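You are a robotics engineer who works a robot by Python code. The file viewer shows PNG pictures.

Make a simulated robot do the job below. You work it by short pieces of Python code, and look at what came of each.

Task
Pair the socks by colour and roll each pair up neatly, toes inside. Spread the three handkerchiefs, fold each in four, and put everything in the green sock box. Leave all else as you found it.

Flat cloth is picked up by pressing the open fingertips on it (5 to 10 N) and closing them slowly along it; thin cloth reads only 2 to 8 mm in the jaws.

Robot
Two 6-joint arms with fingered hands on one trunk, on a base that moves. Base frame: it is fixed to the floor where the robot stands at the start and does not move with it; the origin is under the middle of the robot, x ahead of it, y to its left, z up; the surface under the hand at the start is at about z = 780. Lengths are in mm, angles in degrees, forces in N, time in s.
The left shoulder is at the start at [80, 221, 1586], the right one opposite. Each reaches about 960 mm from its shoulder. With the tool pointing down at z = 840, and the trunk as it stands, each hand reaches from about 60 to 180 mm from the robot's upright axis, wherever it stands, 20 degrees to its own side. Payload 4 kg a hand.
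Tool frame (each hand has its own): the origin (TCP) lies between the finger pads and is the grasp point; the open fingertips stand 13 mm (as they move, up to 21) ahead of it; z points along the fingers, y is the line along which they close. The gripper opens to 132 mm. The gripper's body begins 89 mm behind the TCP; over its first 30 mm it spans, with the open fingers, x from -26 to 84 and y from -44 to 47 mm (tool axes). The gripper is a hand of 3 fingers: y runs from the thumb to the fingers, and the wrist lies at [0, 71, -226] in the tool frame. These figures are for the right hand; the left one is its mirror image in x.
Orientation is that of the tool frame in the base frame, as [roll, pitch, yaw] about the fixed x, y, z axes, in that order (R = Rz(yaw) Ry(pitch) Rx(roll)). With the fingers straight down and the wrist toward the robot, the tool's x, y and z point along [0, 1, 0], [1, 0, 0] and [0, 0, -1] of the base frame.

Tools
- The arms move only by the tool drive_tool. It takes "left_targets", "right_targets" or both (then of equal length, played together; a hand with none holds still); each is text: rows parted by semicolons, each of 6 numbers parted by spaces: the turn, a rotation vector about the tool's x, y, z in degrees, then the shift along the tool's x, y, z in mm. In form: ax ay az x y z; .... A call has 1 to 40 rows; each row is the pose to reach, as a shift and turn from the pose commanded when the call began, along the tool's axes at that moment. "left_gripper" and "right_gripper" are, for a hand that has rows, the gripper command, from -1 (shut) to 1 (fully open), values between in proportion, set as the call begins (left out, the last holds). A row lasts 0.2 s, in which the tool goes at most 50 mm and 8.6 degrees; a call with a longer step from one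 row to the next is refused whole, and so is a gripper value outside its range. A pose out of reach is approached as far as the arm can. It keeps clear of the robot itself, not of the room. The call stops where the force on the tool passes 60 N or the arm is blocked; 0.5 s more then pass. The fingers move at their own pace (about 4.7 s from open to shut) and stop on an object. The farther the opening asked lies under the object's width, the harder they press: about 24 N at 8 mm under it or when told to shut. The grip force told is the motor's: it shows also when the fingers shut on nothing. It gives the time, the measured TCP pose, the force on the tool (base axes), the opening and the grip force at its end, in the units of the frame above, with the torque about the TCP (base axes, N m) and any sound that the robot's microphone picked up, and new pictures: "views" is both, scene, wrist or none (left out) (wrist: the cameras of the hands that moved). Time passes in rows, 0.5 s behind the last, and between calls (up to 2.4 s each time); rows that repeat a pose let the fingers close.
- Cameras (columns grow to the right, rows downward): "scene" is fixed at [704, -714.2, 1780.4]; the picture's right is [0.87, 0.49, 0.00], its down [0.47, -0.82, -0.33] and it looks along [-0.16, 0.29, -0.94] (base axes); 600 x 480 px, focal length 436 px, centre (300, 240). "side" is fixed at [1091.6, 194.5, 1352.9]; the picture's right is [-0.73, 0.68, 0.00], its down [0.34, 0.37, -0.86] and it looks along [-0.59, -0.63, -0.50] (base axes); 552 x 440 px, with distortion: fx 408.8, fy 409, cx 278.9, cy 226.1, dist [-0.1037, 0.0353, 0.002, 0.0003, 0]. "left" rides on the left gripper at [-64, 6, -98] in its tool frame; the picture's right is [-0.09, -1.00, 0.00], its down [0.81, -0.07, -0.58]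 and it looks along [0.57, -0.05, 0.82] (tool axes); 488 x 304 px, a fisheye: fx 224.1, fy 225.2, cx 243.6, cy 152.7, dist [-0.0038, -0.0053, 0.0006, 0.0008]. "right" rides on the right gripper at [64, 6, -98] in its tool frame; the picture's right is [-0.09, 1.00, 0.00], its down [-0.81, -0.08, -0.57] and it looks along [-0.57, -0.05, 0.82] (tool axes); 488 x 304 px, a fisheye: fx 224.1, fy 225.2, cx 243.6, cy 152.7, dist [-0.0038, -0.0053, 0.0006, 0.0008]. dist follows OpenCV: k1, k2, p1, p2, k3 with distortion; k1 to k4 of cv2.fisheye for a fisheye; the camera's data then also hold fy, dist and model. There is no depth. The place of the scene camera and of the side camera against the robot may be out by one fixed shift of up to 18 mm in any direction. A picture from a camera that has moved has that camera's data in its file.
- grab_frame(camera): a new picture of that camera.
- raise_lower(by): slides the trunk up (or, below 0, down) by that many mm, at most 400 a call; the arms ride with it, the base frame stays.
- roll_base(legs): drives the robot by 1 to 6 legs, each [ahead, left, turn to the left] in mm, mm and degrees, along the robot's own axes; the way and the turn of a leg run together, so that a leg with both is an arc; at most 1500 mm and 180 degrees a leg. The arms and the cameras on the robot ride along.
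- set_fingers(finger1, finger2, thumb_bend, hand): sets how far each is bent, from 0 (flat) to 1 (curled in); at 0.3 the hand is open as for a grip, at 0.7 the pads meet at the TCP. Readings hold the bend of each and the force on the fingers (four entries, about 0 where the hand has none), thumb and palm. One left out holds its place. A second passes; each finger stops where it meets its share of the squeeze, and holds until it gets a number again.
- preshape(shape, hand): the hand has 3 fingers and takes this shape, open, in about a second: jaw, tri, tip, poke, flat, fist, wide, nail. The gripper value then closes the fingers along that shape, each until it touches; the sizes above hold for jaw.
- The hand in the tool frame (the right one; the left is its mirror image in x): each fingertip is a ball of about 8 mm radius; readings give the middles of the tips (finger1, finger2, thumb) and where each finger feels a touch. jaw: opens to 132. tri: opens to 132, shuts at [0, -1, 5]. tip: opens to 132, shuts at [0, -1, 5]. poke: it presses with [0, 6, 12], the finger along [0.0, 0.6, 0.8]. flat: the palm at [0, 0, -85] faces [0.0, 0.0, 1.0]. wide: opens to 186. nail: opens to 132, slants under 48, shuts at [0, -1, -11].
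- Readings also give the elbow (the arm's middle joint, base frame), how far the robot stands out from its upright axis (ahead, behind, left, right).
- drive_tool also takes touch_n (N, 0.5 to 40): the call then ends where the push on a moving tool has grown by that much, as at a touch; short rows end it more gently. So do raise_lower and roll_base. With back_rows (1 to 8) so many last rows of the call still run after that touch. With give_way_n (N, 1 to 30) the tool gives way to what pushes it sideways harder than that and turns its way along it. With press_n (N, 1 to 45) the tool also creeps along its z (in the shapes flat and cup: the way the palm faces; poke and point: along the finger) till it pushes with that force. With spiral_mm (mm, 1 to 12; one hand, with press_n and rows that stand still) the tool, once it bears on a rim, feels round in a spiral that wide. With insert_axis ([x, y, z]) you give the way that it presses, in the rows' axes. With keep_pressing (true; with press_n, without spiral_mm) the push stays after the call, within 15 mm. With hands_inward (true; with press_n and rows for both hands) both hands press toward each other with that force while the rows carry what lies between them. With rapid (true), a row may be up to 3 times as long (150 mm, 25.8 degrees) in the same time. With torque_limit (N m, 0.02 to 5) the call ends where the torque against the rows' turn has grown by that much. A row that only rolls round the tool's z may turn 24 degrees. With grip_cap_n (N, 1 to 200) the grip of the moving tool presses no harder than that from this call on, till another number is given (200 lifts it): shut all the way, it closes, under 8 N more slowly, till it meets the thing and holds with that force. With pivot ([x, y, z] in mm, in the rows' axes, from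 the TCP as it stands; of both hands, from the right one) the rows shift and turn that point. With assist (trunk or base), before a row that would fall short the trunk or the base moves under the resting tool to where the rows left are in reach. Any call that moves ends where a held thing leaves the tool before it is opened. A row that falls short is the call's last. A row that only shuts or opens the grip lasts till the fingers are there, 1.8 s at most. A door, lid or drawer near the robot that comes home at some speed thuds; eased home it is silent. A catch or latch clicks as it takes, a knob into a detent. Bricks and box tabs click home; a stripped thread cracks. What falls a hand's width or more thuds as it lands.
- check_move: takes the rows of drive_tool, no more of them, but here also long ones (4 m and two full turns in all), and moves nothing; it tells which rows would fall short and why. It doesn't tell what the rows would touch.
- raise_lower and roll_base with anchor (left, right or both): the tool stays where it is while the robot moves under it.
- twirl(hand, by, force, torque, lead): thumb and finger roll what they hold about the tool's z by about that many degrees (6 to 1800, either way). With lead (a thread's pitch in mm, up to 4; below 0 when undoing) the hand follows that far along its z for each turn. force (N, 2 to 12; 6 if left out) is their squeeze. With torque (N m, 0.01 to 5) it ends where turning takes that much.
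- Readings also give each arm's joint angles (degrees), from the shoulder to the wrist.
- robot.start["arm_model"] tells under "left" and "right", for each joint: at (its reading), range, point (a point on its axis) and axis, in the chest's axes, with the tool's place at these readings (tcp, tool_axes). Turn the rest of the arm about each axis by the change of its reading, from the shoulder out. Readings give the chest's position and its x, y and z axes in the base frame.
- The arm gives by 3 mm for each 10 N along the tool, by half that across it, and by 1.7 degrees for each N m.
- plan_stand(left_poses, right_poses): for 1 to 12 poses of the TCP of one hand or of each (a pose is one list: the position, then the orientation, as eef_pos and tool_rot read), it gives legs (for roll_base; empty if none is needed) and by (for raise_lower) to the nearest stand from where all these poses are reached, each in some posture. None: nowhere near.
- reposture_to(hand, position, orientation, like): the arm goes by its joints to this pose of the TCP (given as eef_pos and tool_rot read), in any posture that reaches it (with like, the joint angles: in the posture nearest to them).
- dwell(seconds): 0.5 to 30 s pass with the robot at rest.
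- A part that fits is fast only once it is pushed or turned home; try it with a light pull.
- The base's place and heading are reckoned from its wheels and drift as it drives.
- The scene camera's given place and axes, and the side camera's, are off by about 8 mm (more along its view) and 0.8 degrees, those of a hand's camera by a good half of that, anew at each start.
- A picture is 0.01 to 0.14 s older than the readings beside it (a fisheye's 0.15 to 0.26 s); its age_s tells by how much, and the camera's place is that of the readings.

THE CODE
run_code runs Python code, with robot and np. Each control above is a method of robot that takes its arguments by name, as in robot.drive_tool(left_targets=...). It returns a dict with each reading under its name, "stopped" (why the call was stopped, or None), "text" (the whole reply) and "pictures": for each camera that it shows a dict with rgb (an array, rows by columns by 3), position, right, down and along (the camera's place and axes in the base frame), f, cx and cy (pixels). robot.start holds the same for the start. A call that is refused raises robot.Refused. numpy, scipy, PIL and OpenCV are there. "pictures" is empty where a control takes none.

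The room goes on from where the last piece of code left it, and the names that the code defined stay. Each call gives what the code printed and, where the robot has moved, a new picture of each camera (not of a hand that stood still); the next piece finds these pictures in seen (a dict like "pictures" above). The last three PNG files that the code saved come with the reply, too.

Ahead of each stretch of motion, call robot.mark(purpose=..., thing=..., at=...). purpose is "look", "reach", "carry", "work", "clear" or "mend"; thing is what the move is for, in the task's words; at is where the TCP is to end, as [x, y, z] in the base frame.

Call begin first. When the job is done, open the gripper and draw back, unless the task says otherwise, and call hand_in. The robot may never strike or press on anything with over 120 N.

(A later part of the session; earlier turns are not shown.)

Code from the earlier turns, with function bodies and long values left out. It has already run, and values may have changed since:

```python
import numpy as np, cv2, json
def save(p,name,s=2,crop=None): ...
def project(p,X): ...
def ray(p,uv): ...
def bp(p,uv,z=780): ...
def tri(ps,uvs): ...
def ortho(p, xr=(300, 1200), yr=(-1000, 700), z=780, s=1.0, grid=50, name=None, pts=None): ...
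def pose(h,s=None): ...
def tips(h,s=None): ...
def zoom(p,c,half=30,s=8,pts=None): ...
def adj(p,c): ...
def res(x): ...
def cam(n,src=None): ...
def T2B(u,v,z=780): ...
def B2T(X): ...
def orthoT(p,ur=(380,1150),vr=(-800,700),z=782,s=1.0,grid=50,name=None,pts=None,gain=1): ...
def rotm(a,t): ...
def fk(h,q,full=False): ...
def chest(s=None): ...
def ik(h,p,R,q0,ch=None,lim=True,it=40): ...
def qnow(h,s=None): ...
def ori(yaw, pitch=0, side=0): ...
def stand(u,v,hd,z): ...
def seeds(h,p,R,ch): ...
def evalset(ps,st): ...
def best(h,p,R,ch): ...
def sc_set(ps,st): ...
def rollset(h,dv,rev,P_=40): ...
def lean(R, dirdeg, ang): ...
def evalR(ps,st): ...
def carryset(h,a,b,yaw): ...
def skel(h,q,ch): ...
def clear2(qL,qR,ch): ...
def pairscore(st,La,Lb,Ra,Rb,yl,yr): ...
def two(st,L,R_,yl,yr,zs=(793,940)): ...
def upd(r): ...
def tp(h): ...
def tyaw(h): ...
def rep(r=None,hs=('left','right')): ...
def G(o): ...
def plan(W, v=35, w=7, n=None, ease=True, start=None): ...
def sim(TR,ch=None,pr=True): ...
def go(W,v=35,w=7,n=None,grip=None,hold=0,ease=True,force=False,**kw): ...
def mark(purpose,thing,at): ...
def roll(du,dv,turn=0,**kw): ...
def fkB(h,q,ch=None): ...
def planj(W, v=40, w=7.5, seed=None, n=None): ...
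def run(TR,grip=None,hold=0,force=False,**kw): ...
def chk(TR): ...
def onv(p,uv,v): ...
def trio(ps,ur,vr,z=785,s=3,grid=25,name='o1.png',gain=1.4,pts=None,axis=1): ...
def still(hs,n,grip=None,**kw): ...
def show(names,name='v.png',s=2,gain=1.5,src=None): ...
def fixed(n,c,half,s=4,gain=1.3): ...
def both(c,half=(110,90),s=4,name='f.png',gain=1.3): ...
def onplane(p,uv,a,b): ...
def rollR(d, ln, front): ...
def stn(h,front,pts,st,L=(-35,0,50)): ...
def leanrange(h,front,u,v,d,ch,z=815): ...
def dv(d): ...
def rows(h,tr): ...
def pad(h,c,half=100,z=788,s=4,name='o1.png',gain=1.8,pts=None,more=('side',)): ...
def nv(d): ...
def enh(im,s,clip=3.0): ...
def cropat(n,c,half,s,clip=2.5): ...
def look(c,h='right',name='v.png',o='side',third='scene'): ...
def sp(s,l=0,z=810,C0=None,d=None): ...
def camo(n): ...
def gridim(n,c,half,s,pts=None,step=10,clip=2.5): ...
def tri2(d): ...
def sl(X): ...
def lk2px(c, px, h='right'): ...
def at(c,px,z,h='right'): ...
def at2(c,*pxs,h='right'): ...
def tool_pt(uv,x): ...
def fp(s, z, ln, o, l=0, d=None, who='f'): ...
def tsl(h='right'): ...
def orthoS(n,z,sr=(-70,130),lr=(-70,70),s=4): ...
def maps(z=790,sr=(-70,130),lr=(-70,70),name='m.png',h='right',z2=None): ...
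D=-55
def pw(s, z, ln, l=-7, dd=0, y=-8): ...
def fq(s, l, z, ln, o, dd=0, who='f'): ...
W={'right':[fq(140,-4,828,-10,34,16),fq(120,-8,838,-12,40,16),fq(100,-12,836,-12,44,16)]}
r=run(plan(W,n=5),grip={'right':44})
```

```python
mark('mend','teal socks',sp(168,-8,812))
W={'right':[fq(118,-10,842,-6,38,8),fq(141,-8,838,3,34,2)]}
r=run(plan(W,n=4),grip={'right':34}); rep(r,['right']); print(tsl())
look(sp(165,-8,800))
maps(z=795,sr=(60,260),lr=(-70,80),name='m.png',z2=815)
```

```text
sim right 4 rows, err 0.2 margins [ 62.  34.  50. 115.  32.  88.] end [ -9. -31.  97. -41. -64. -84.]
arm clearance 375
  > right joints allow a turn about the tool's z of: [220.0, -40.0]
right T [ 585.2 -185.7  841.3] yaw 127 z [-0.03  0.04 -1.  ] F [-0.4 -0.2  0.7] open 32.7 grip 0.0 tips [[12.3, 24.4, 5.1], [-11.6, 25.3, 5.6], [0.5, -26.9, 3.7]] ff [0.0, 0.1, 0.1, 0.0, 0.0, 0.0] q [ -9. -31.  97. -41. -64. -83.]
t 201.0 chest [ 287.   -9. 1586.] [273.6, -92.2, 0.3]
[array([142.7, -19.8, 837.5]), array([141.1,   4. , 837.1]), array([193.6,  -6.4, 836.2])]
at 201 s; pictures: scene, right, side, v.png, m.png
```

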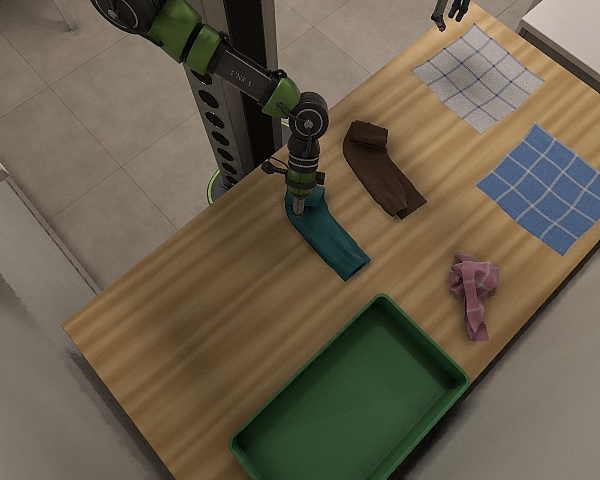

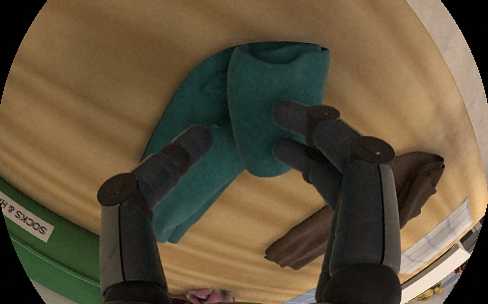

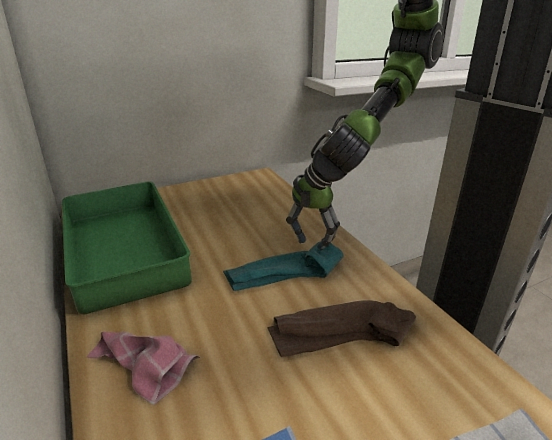

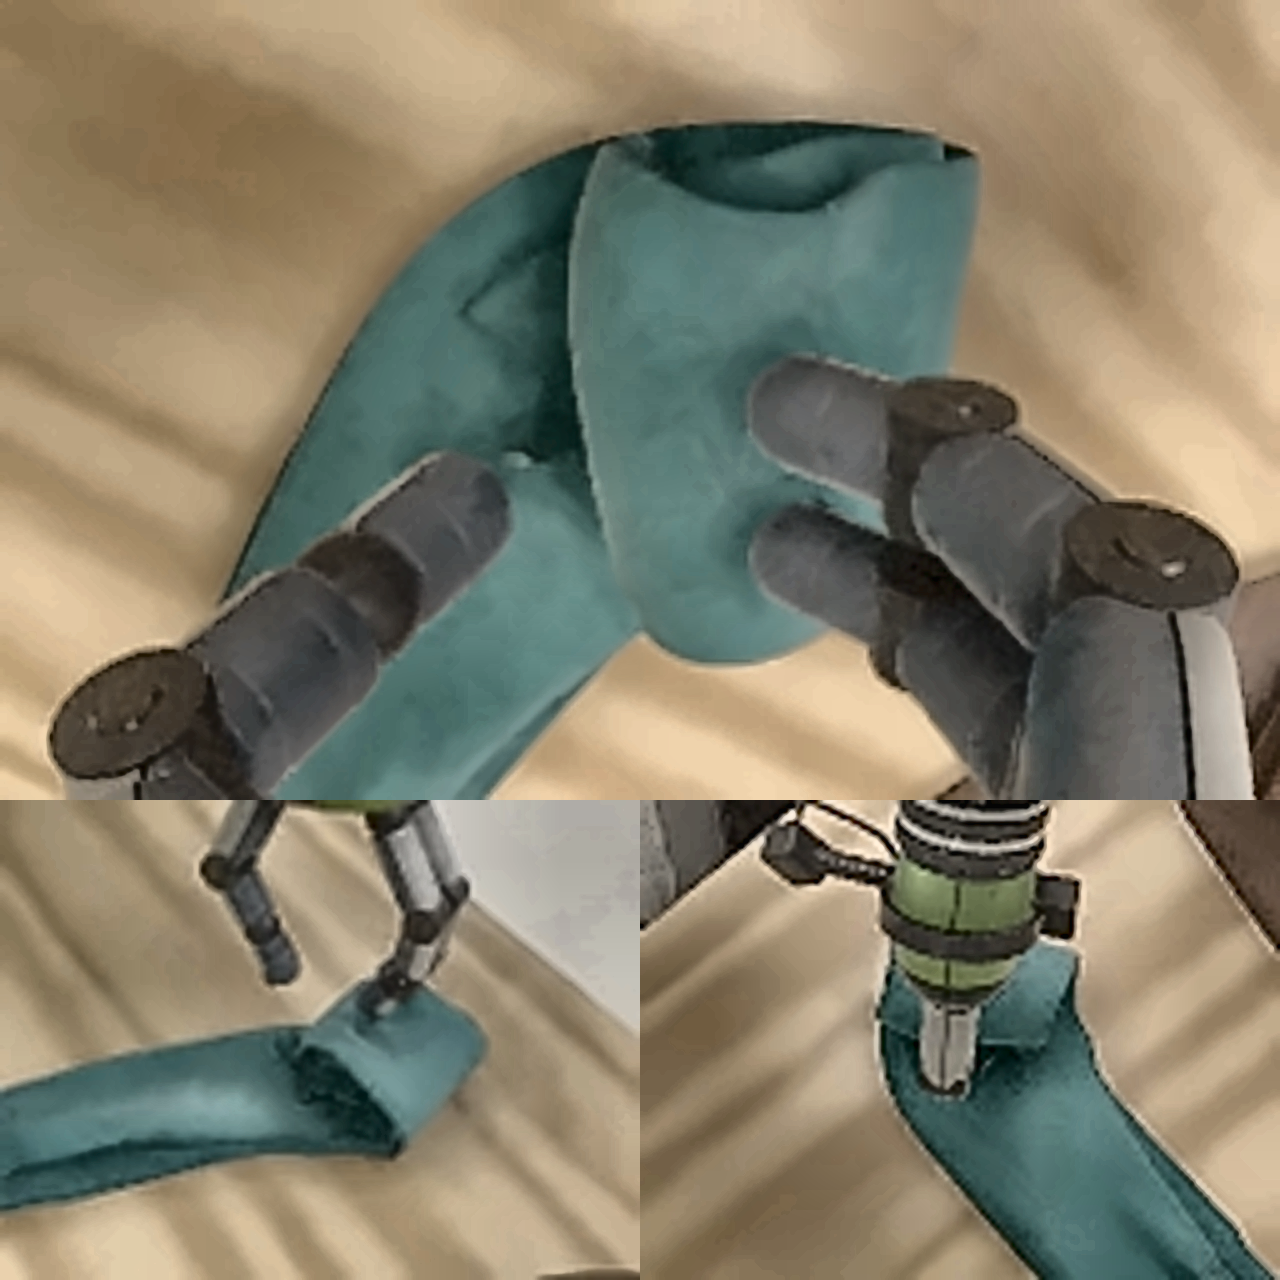

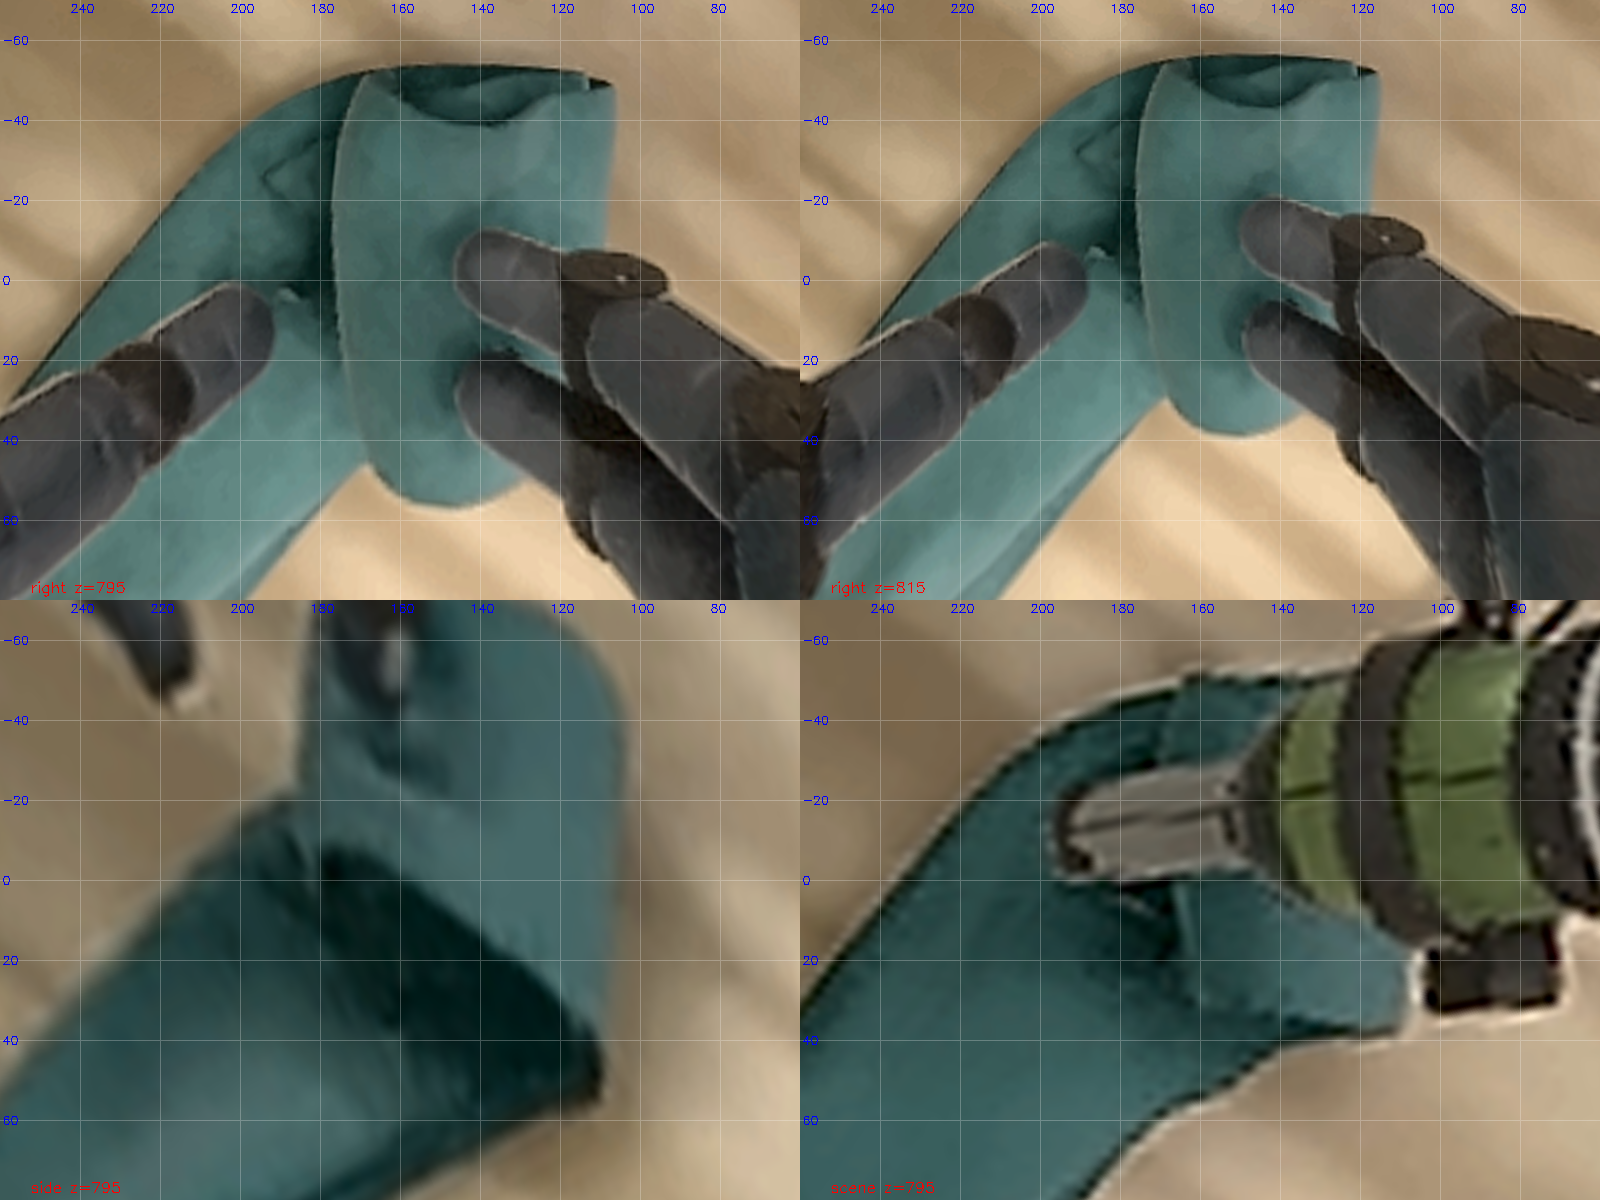

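```python
W={'right':[fq(141,-10,818,3,34,1),fq(141,-11,801,3,34,0)]}
r=run(plan(W,n=4)); rep(r,['right']); print(tsl())
look(sp(165,-8,800),name='v0.png')
W={'right':[fq(134,-11,801,3,34,0)]}
r=run(plan(W,n=7),grip={'right':0},hold=1); rep(r,['right']); print(tsl())
look(sp(165,-8,800))
```

```text
sim right 4 rows, err 0.2 margins [ 98.  36.  52. 121.  52.  89.] end [ -9. -28.  88. -43. -61. -78.]
arm clearance 412
  > right joints allow a turn about the tool's z of: [230.0, -40.0]
right T [ 580.8 -187.   806. ] yaw 125 z [-0.03  0.05 -1.  ] F [0.5 0.1 4.6] open 32.7 grip 0.1 tips [[12.3, 24.4, 5.1], [-12.0, 24.1, 5.1], [0.5, -26.9, 3.7]] ff [0.0, 0.1, 0.0, 0.0, 0.0, 0.1] q [ -9. -28.  89. -43. -61. -78.]
t 202.4 chest [ 287.   -8. 1586.] [273.5, -92.2, 0.3]
[array([140.9, -23.5, 802.2]), array([1.411e+02, 8.000e-01, 8.022e+02]), array([192.2, -11.5, 800.8])]
sim right 7 rows, err 0.0 margins [ 96.  38.  59. 121.  53.  94.] end [-11. -28.  88. -42. -62. -76.]
arm clearance 415
  > right joints allow a turn about the tool's z of: [230.0, -40.0]
right T [ 577.6 -182.4  805.1] yaw 125 z [-0.03  0.04 -1.  ] F [ 0.5 -1.8  4.2] open 0.0 grip 24.1 tips [[11.7, 9.3, 6.4], [-12.2, 9.6, 5.4], [-0.6, -4.9, 5.1]] ff [0.1, 0.1, 0.0, 0.0, 0.0, 0.1] q [-12. -28.  88. -42. -63. -75.]
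t 205.9 chest [ 287.   -9. 1586.] [273.6, -92.2, 0.3]
[array([150.2, -22.8, 799.2]), array([150.2,   1.1, 800.2]), array([164.6, -10.6, 799.8])]
at 206 s; pictures: scene, right, side, v0.png, v.png
```

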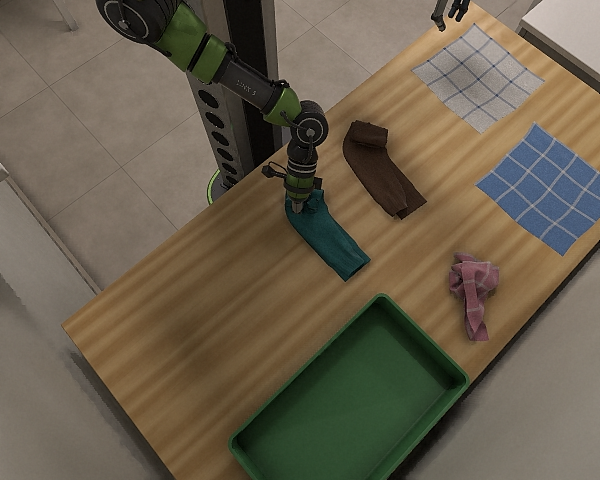

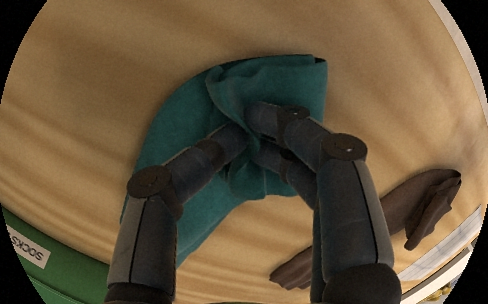

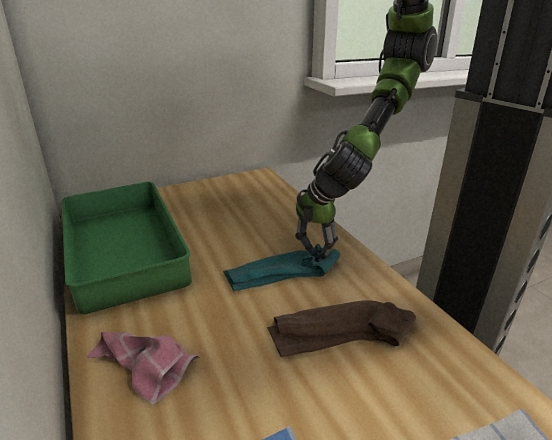

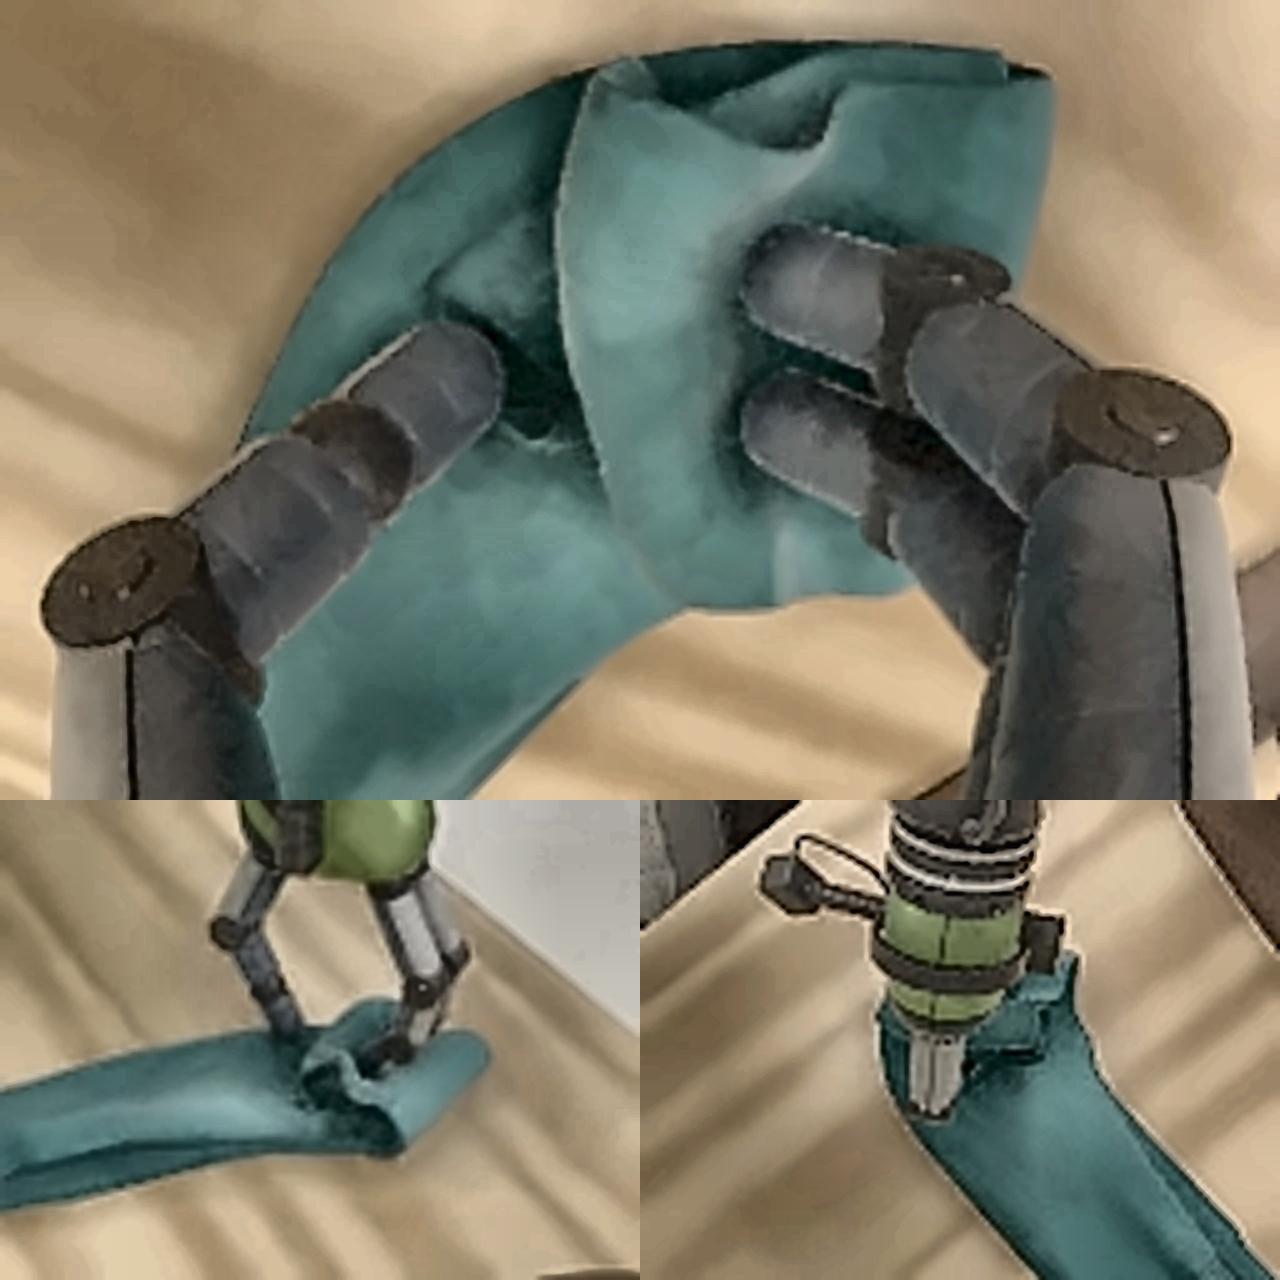

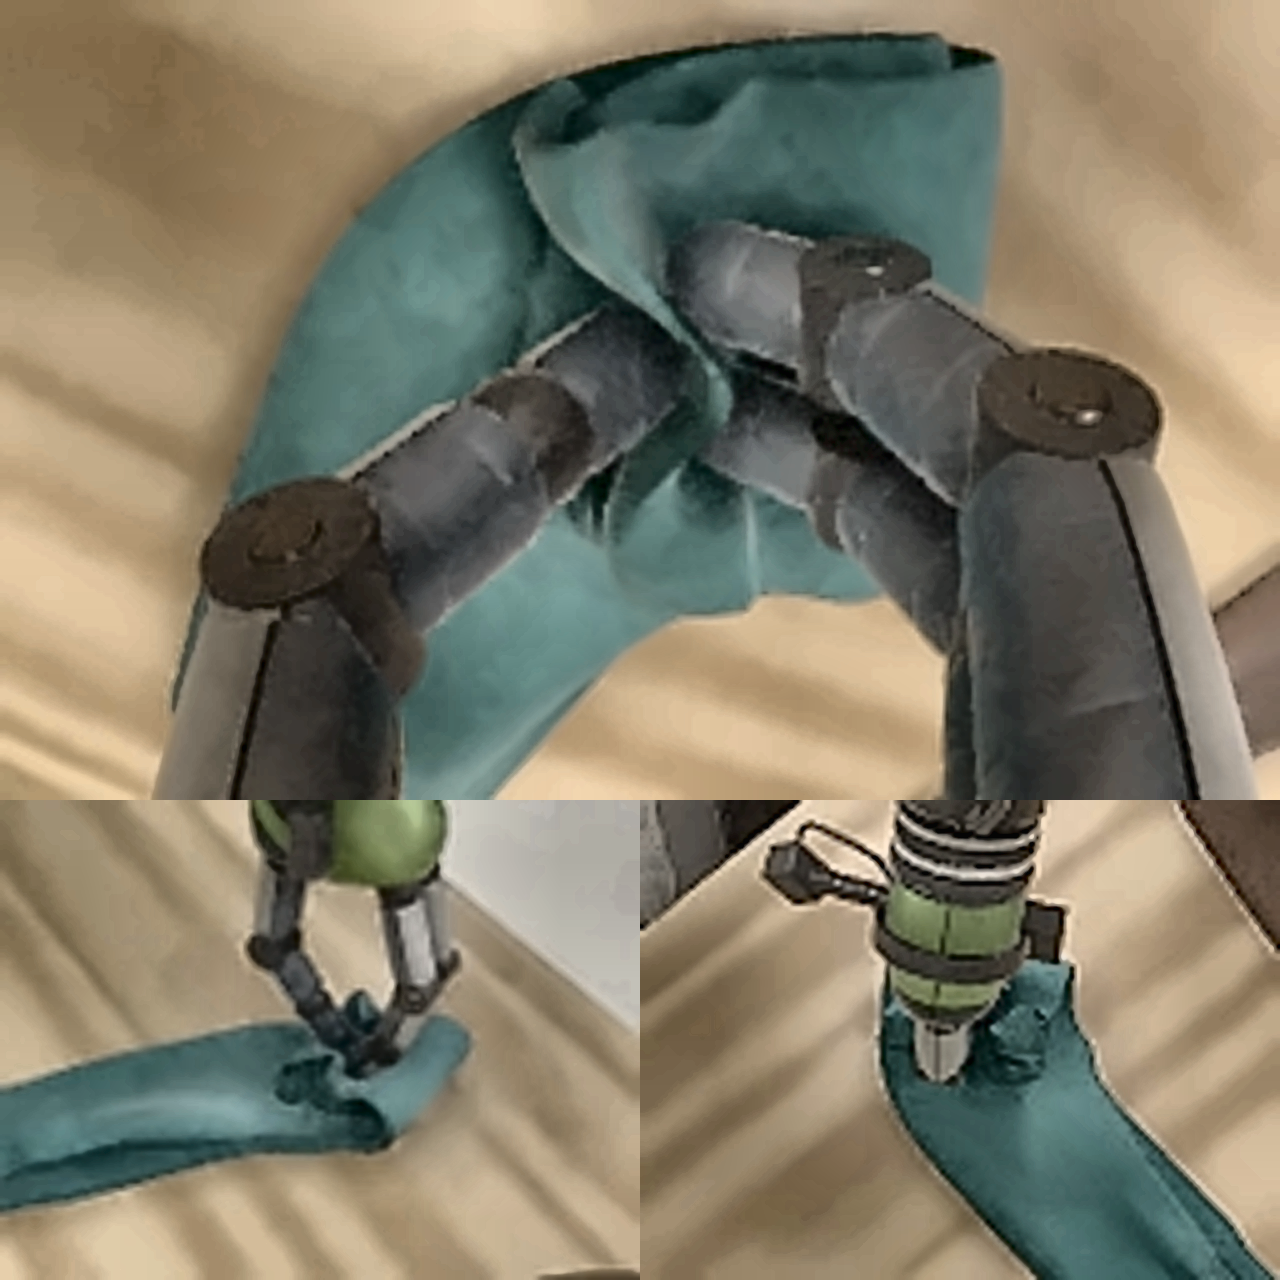

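```python
print(sl(B2T(pose('right')[0]+pose('right')[1]@np.array([0,2,4.5]))))
mark('mend','teal socks',sp(135,-9,840))
W={'right':[pw(155,818,6,-11,0,2),pw(140,834,14,-10,0,2)]}
r=run(plan(W,n=5)); rep(r,['right']); print(tsl())
look(sp(150,-8,805))
maps(z=795,sr=(60,260),lr=(-70,80),name='m.png',z2=815)
```

```text
[157.7 -11.2 800.7]
sim right 5 rows, err 0.2 margins [ 98.  36.  50. 123.  53.  76.] end [  0. -30.  97. -28. -61. -96.]
arm clearance 406
  > right joints allow a turn about the tool's z of: [110.0, -30.0]
right T [ 568.4 -167.2  836.8] yaw 125 z [-0.14  0.19 -0.97] F [ 0.7 -1.  -0.4] open 0.0 grip 24.1 tips [[11.7, 9.3, 6.4], [-12.2, 9.6, 5.4], [-0.5, -3.4, 5.3]] ff [0.0, 0.1, 0.0, 0.0, 0.0, 0.1] q [ -1. -31.  97. -29. -62. -95.]
t 207.5 chest [ 287.   -9. 1586.] [273.5, -92.2, 0.3]
[array([131.7, -21.7, 832.8]), array([131.6,   2.2, 833.8]), array([144.3,  -9.5, 830.8])]
at 207 s; pictures: scene, right, side, v.png, m.png
```

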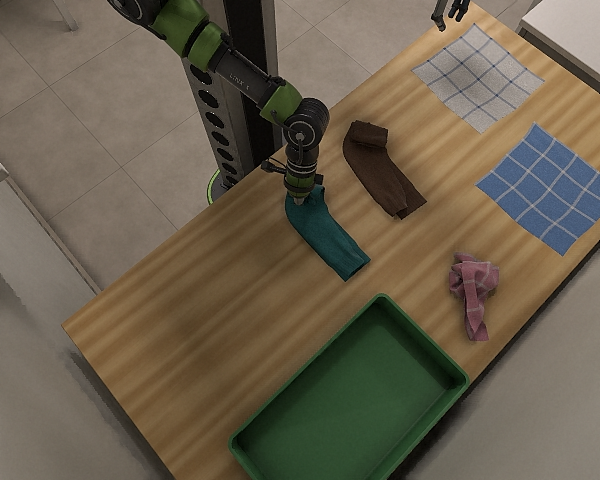

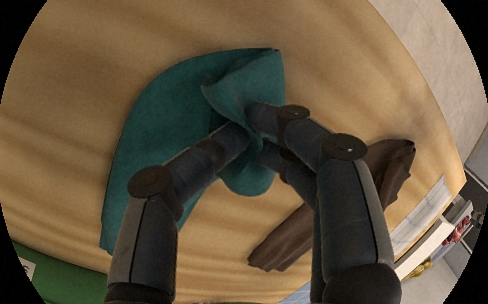

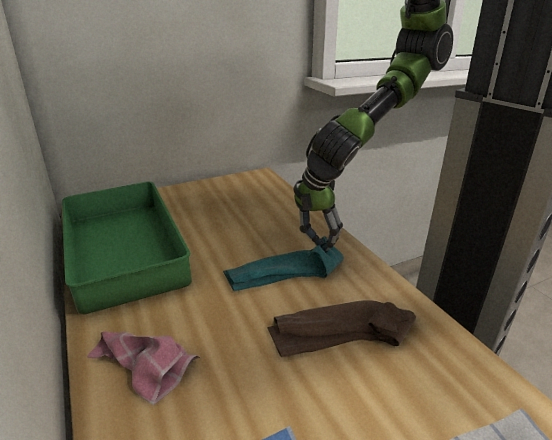

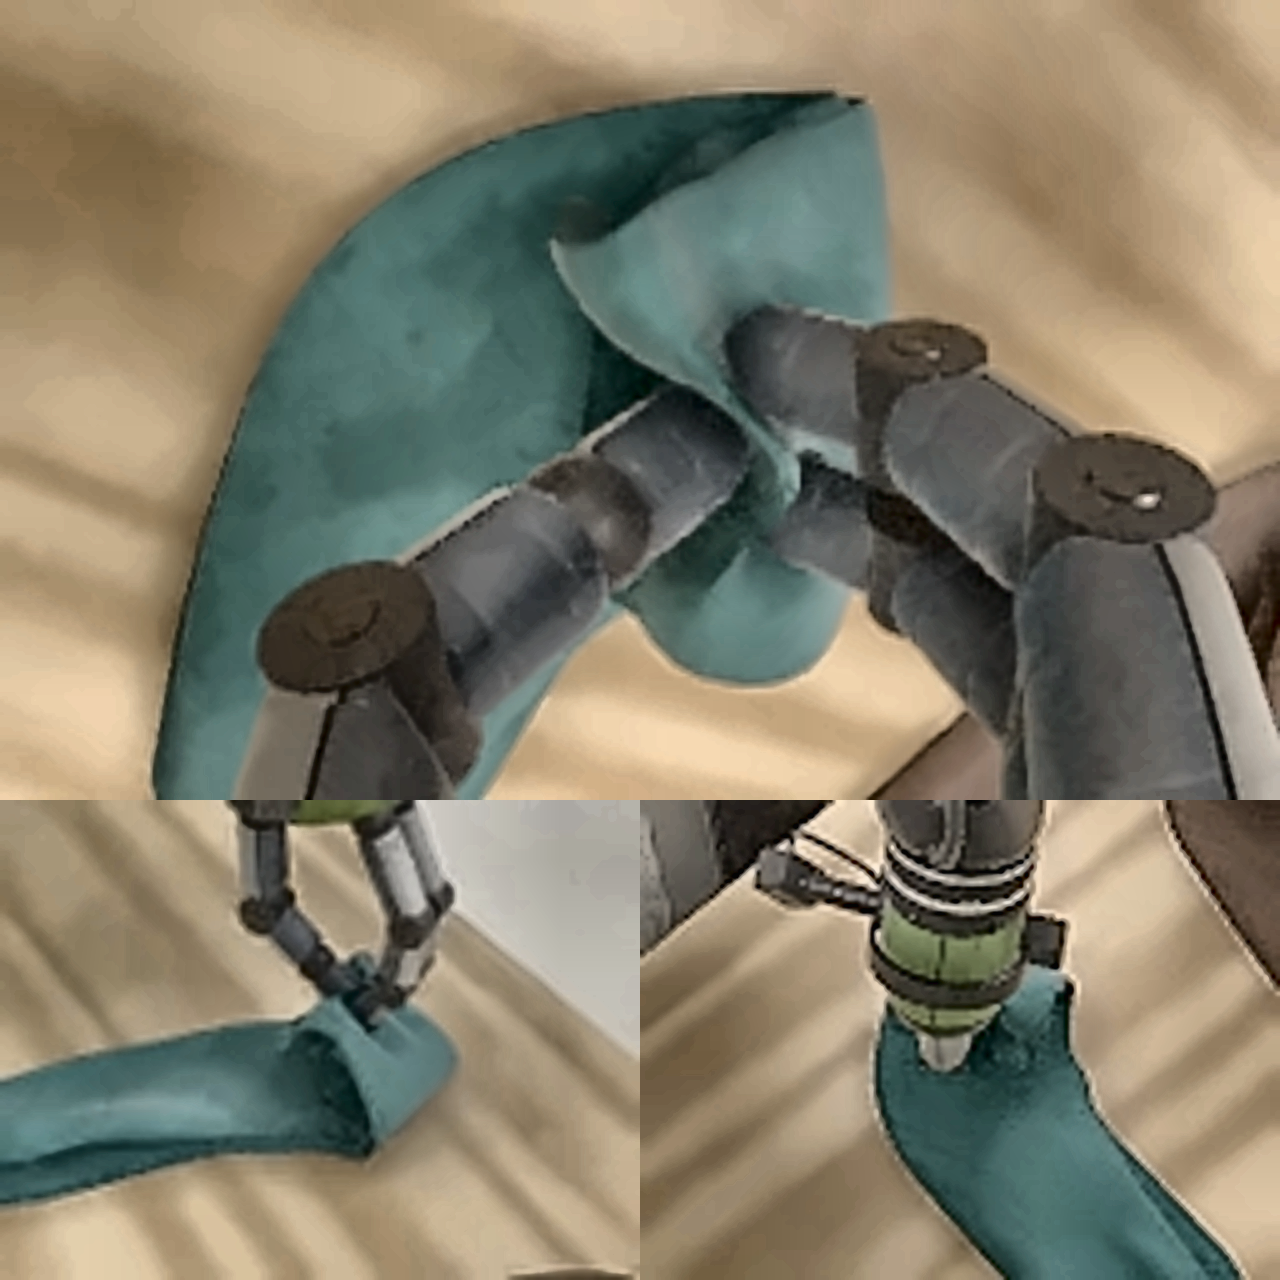

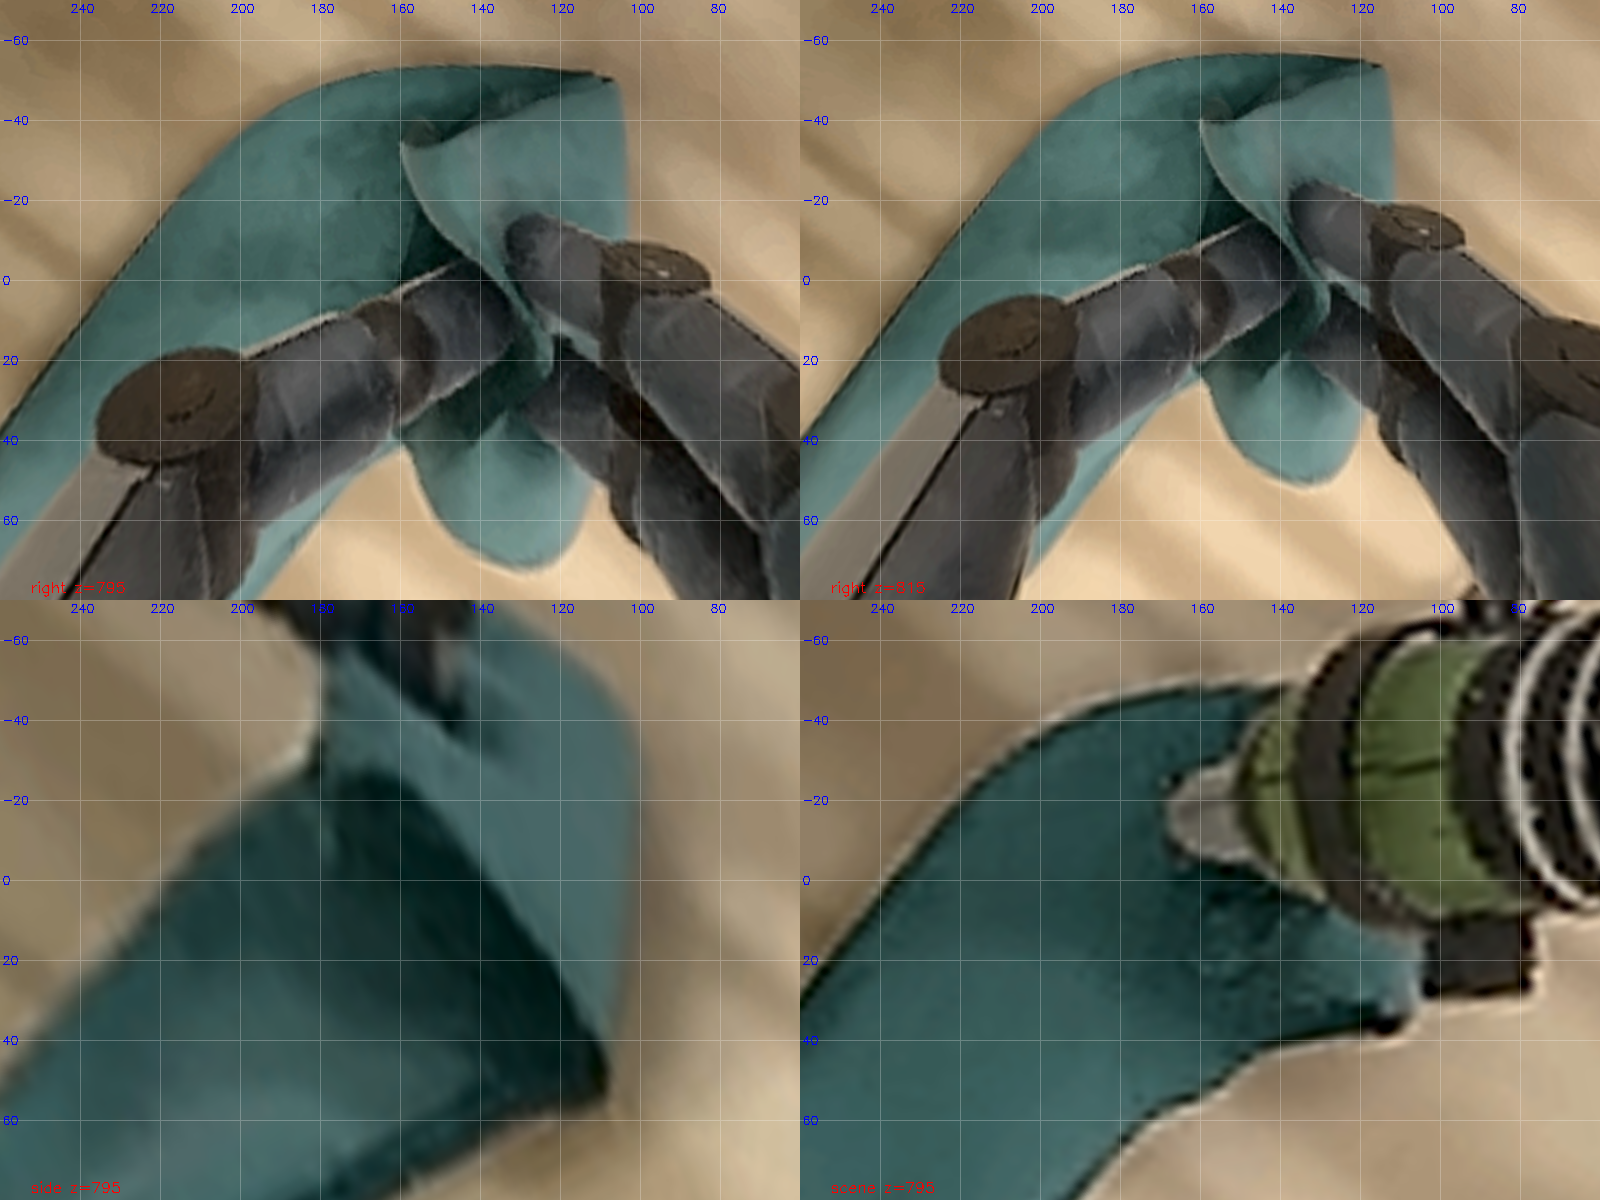

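```python
mark('mend','teal socks',sp(100,-8,835))
W={'right':[pw(115,835,22,-9,0,2),pw(92,829,36,-8,0,2)]}
r=run(plan(W,n=7)); rep(r,['right']); print(tsl())
look(sp(100,-8,805))
maps(z=795,sr=(20,220),lr=(-75,75),name='m.png',z2=815)
```

```text
sim right 7 rows, err 0.3 margins [ 93.  36.  50. 138.  52.  51.] end [  14.  -26.   91.   -4.  -63. -121.]
arm clearance 382
  > right joints allow a turn about the tool's z of: [90.0, -10.0]
right T [ 543.7 -128.7  831.2] yaw 125 z [-0.34  0.48 -0.81] F [ 0.3  0.3 -1.2] open 0.0 grip 24.3 tips [[11.7, 9.3, 6.4], [-12.2, 9.6, 5.4], [0.4, -4.3, 4.5]] ff [0.1, 0.0, 0.0, 0.0, 0.1, 0.0] q [  14.  -26.   92.   -4.  -63. -121.]
t 209.3 chest [ 287.   -9. 1586.] [273.5, -92.2, 0.3]
[array([ 85.2, -19.8, 831.6]), array([ 85.5,   4.1, 832.5]), array([ 97.3,  -8.5, 825. ])]
at 210 s; pictures: scene, right, side, v.png, m.png
```

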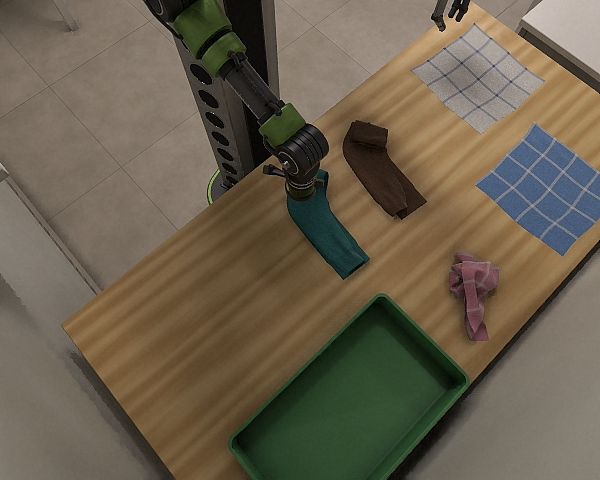

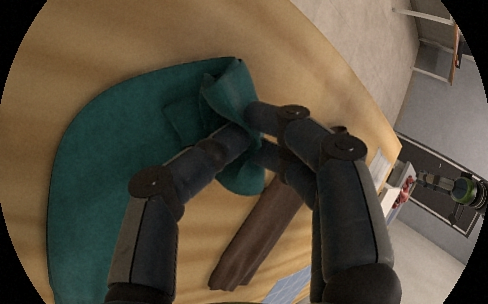

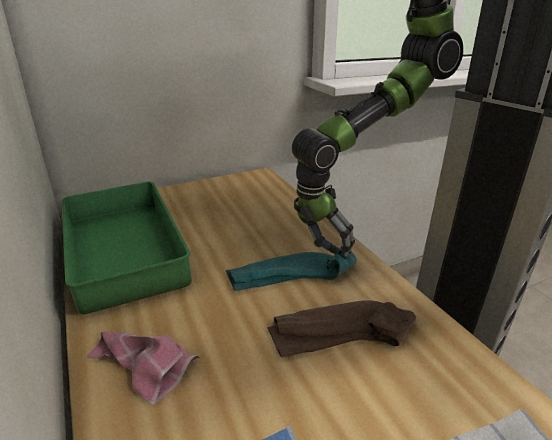

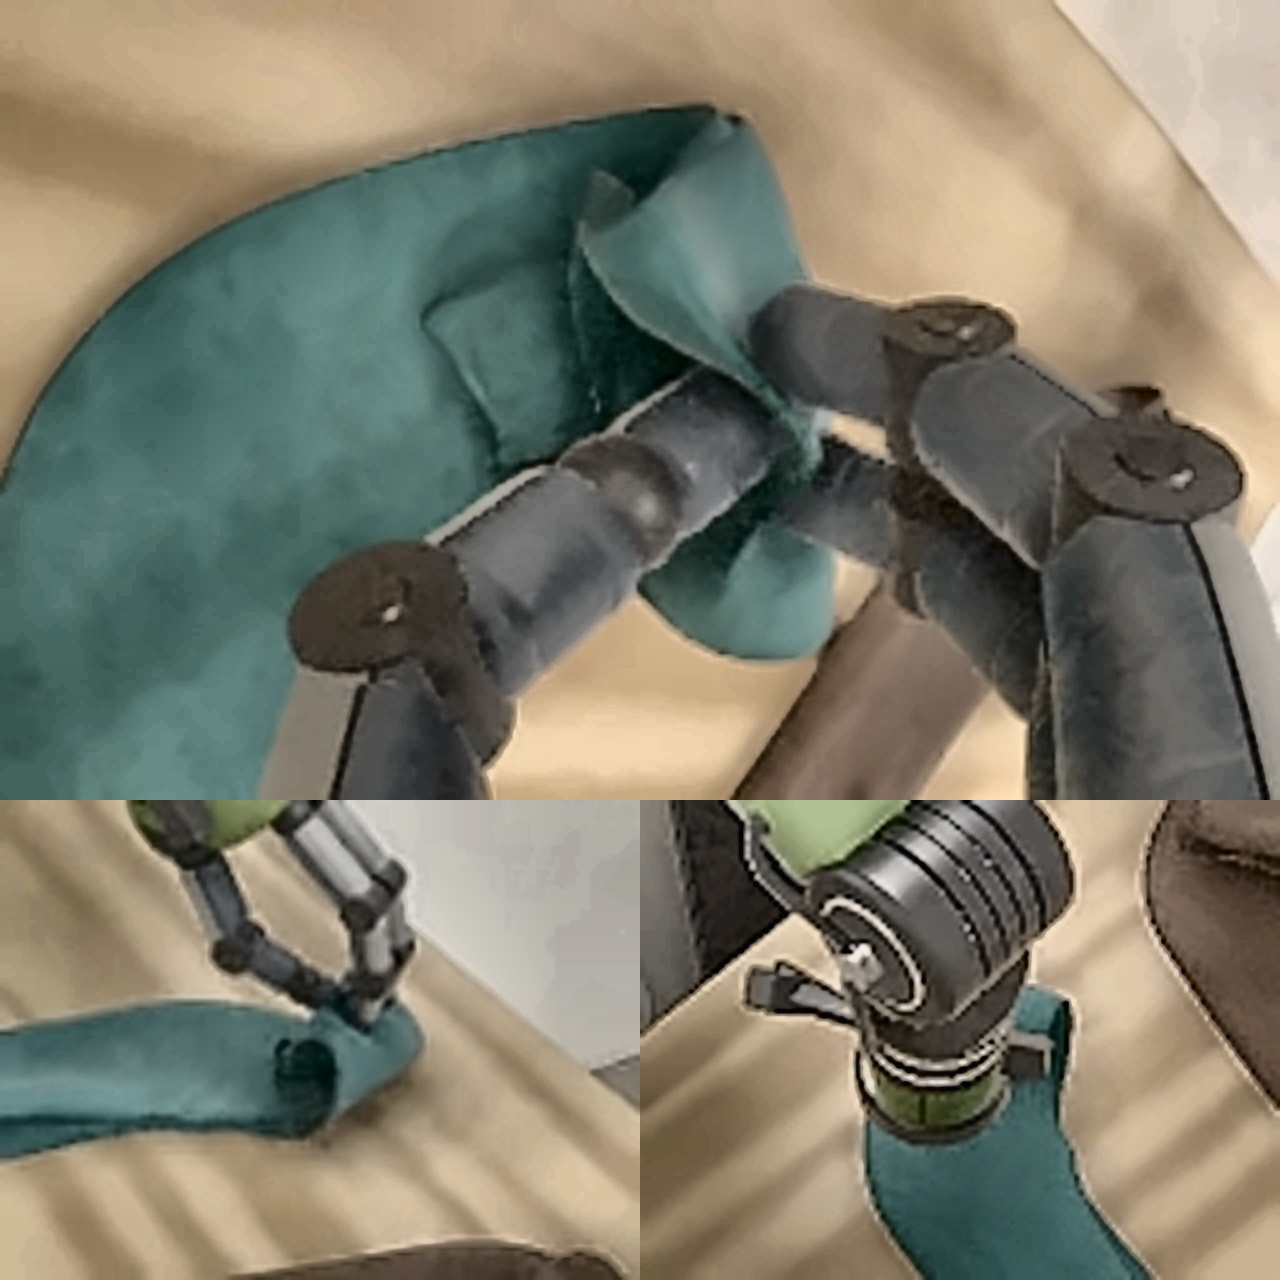

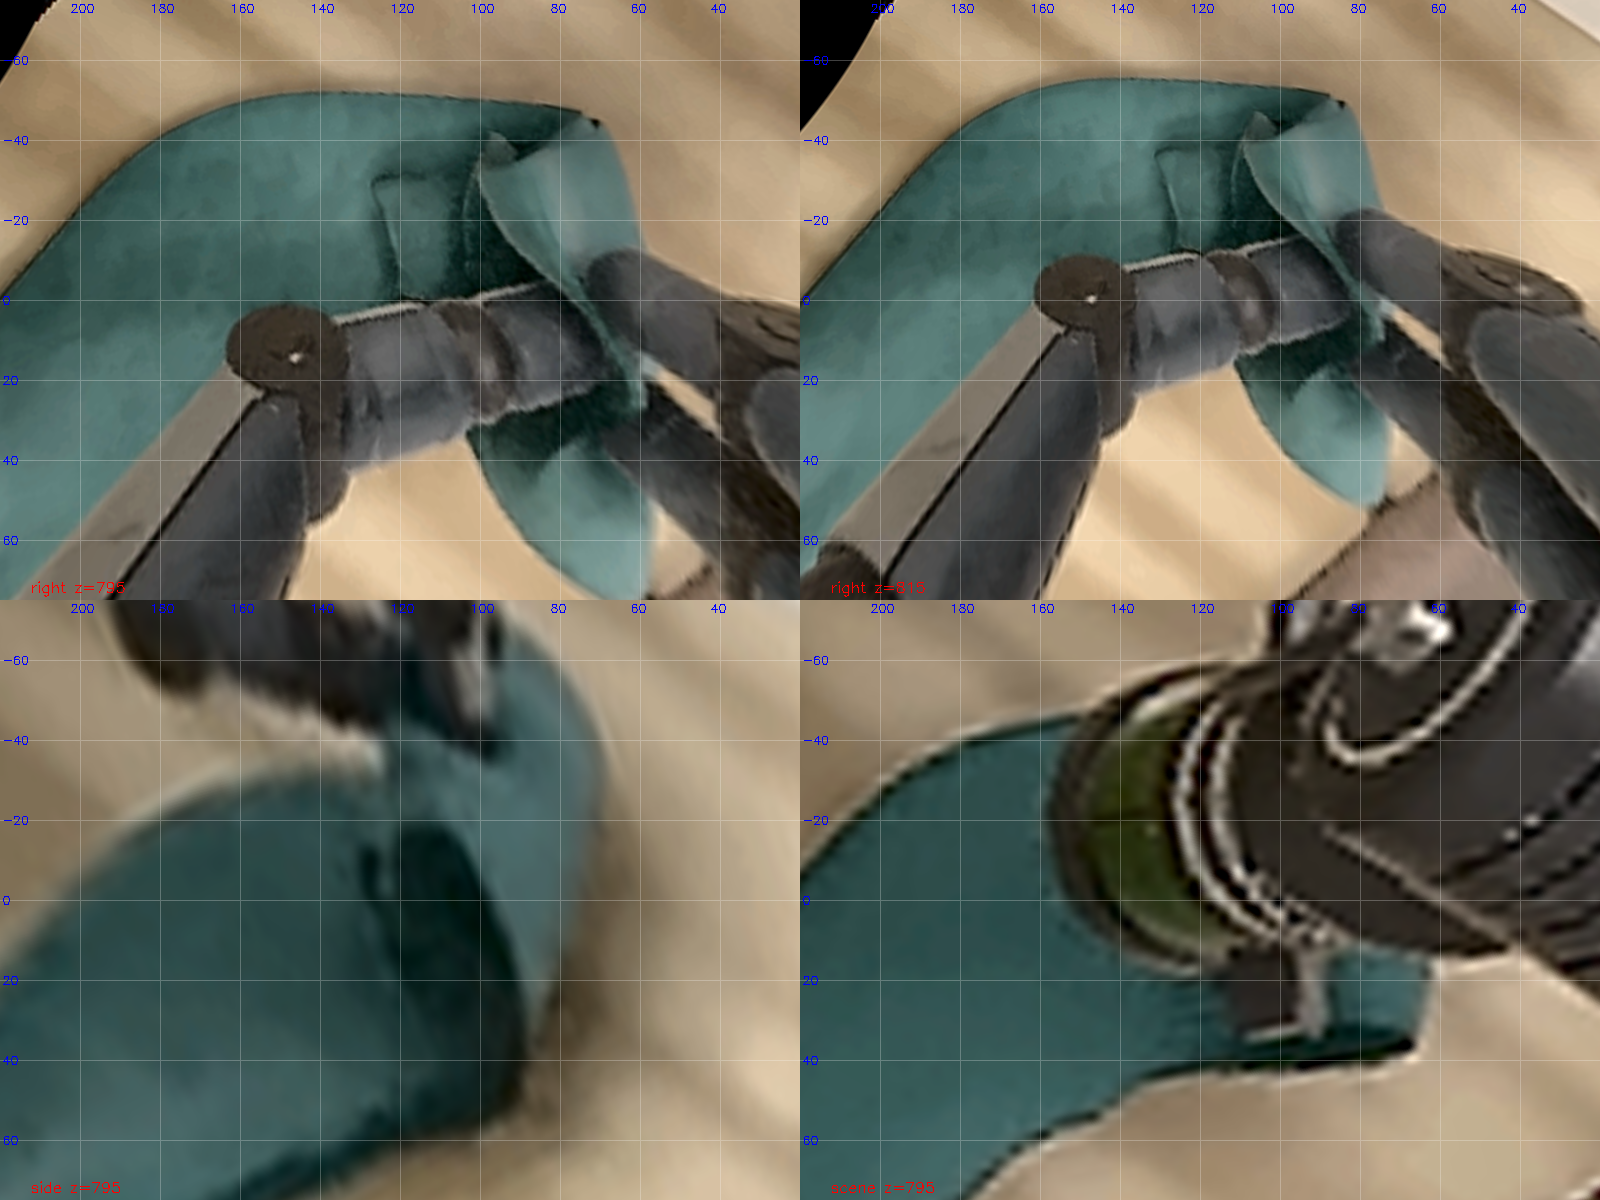

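```python
W={'right':[pw(98,840,44,-8,0,2),pw(108,847,52,-8,0,2)]}
r=run(plan(W,n=4)); rep(r,['right']); print(tsl())
look(sp(110,-8,815))
maps(z=795,sr=(20,220),lr=(-75,75),name='m.png',z2=820)
```

```text
sim right 4 rows, err 0.0 margins [ 75.  41.  56. 156.  40.  29.] end [  32.  -18.   84.    8.  -75. -143.]
arm clearance 361
  > right joints allow a turn about the tool's z of: [80.0, -20.0]
right T [ 552.9 -142.   848.3] yaw 126 z [-0.45  0.64 -0.62] F [ 0.  -0.5 -1. ] open 0.0 grip 23.5 tips [[11.7, 9.3, 6.4], [-12.2, 9.6, 5.4], [0.4, -4.3, 4.5]] ff [0.0, 0.1, 0.1, 0.0, 0.0, 0.1] q [  32.  -19.   85.    8.  -75. -143.]
t 211.4 chest [ 288.   -9. 1586.] [273.6, -92.2, 0.3]
[array([102. , -20. , 851.6]), array([102.5,   3.9, 852.6]), array([111.8,  -8.6, 842.1])]
at 211 s; pictures: scene, right, side, v.png, m.png
```

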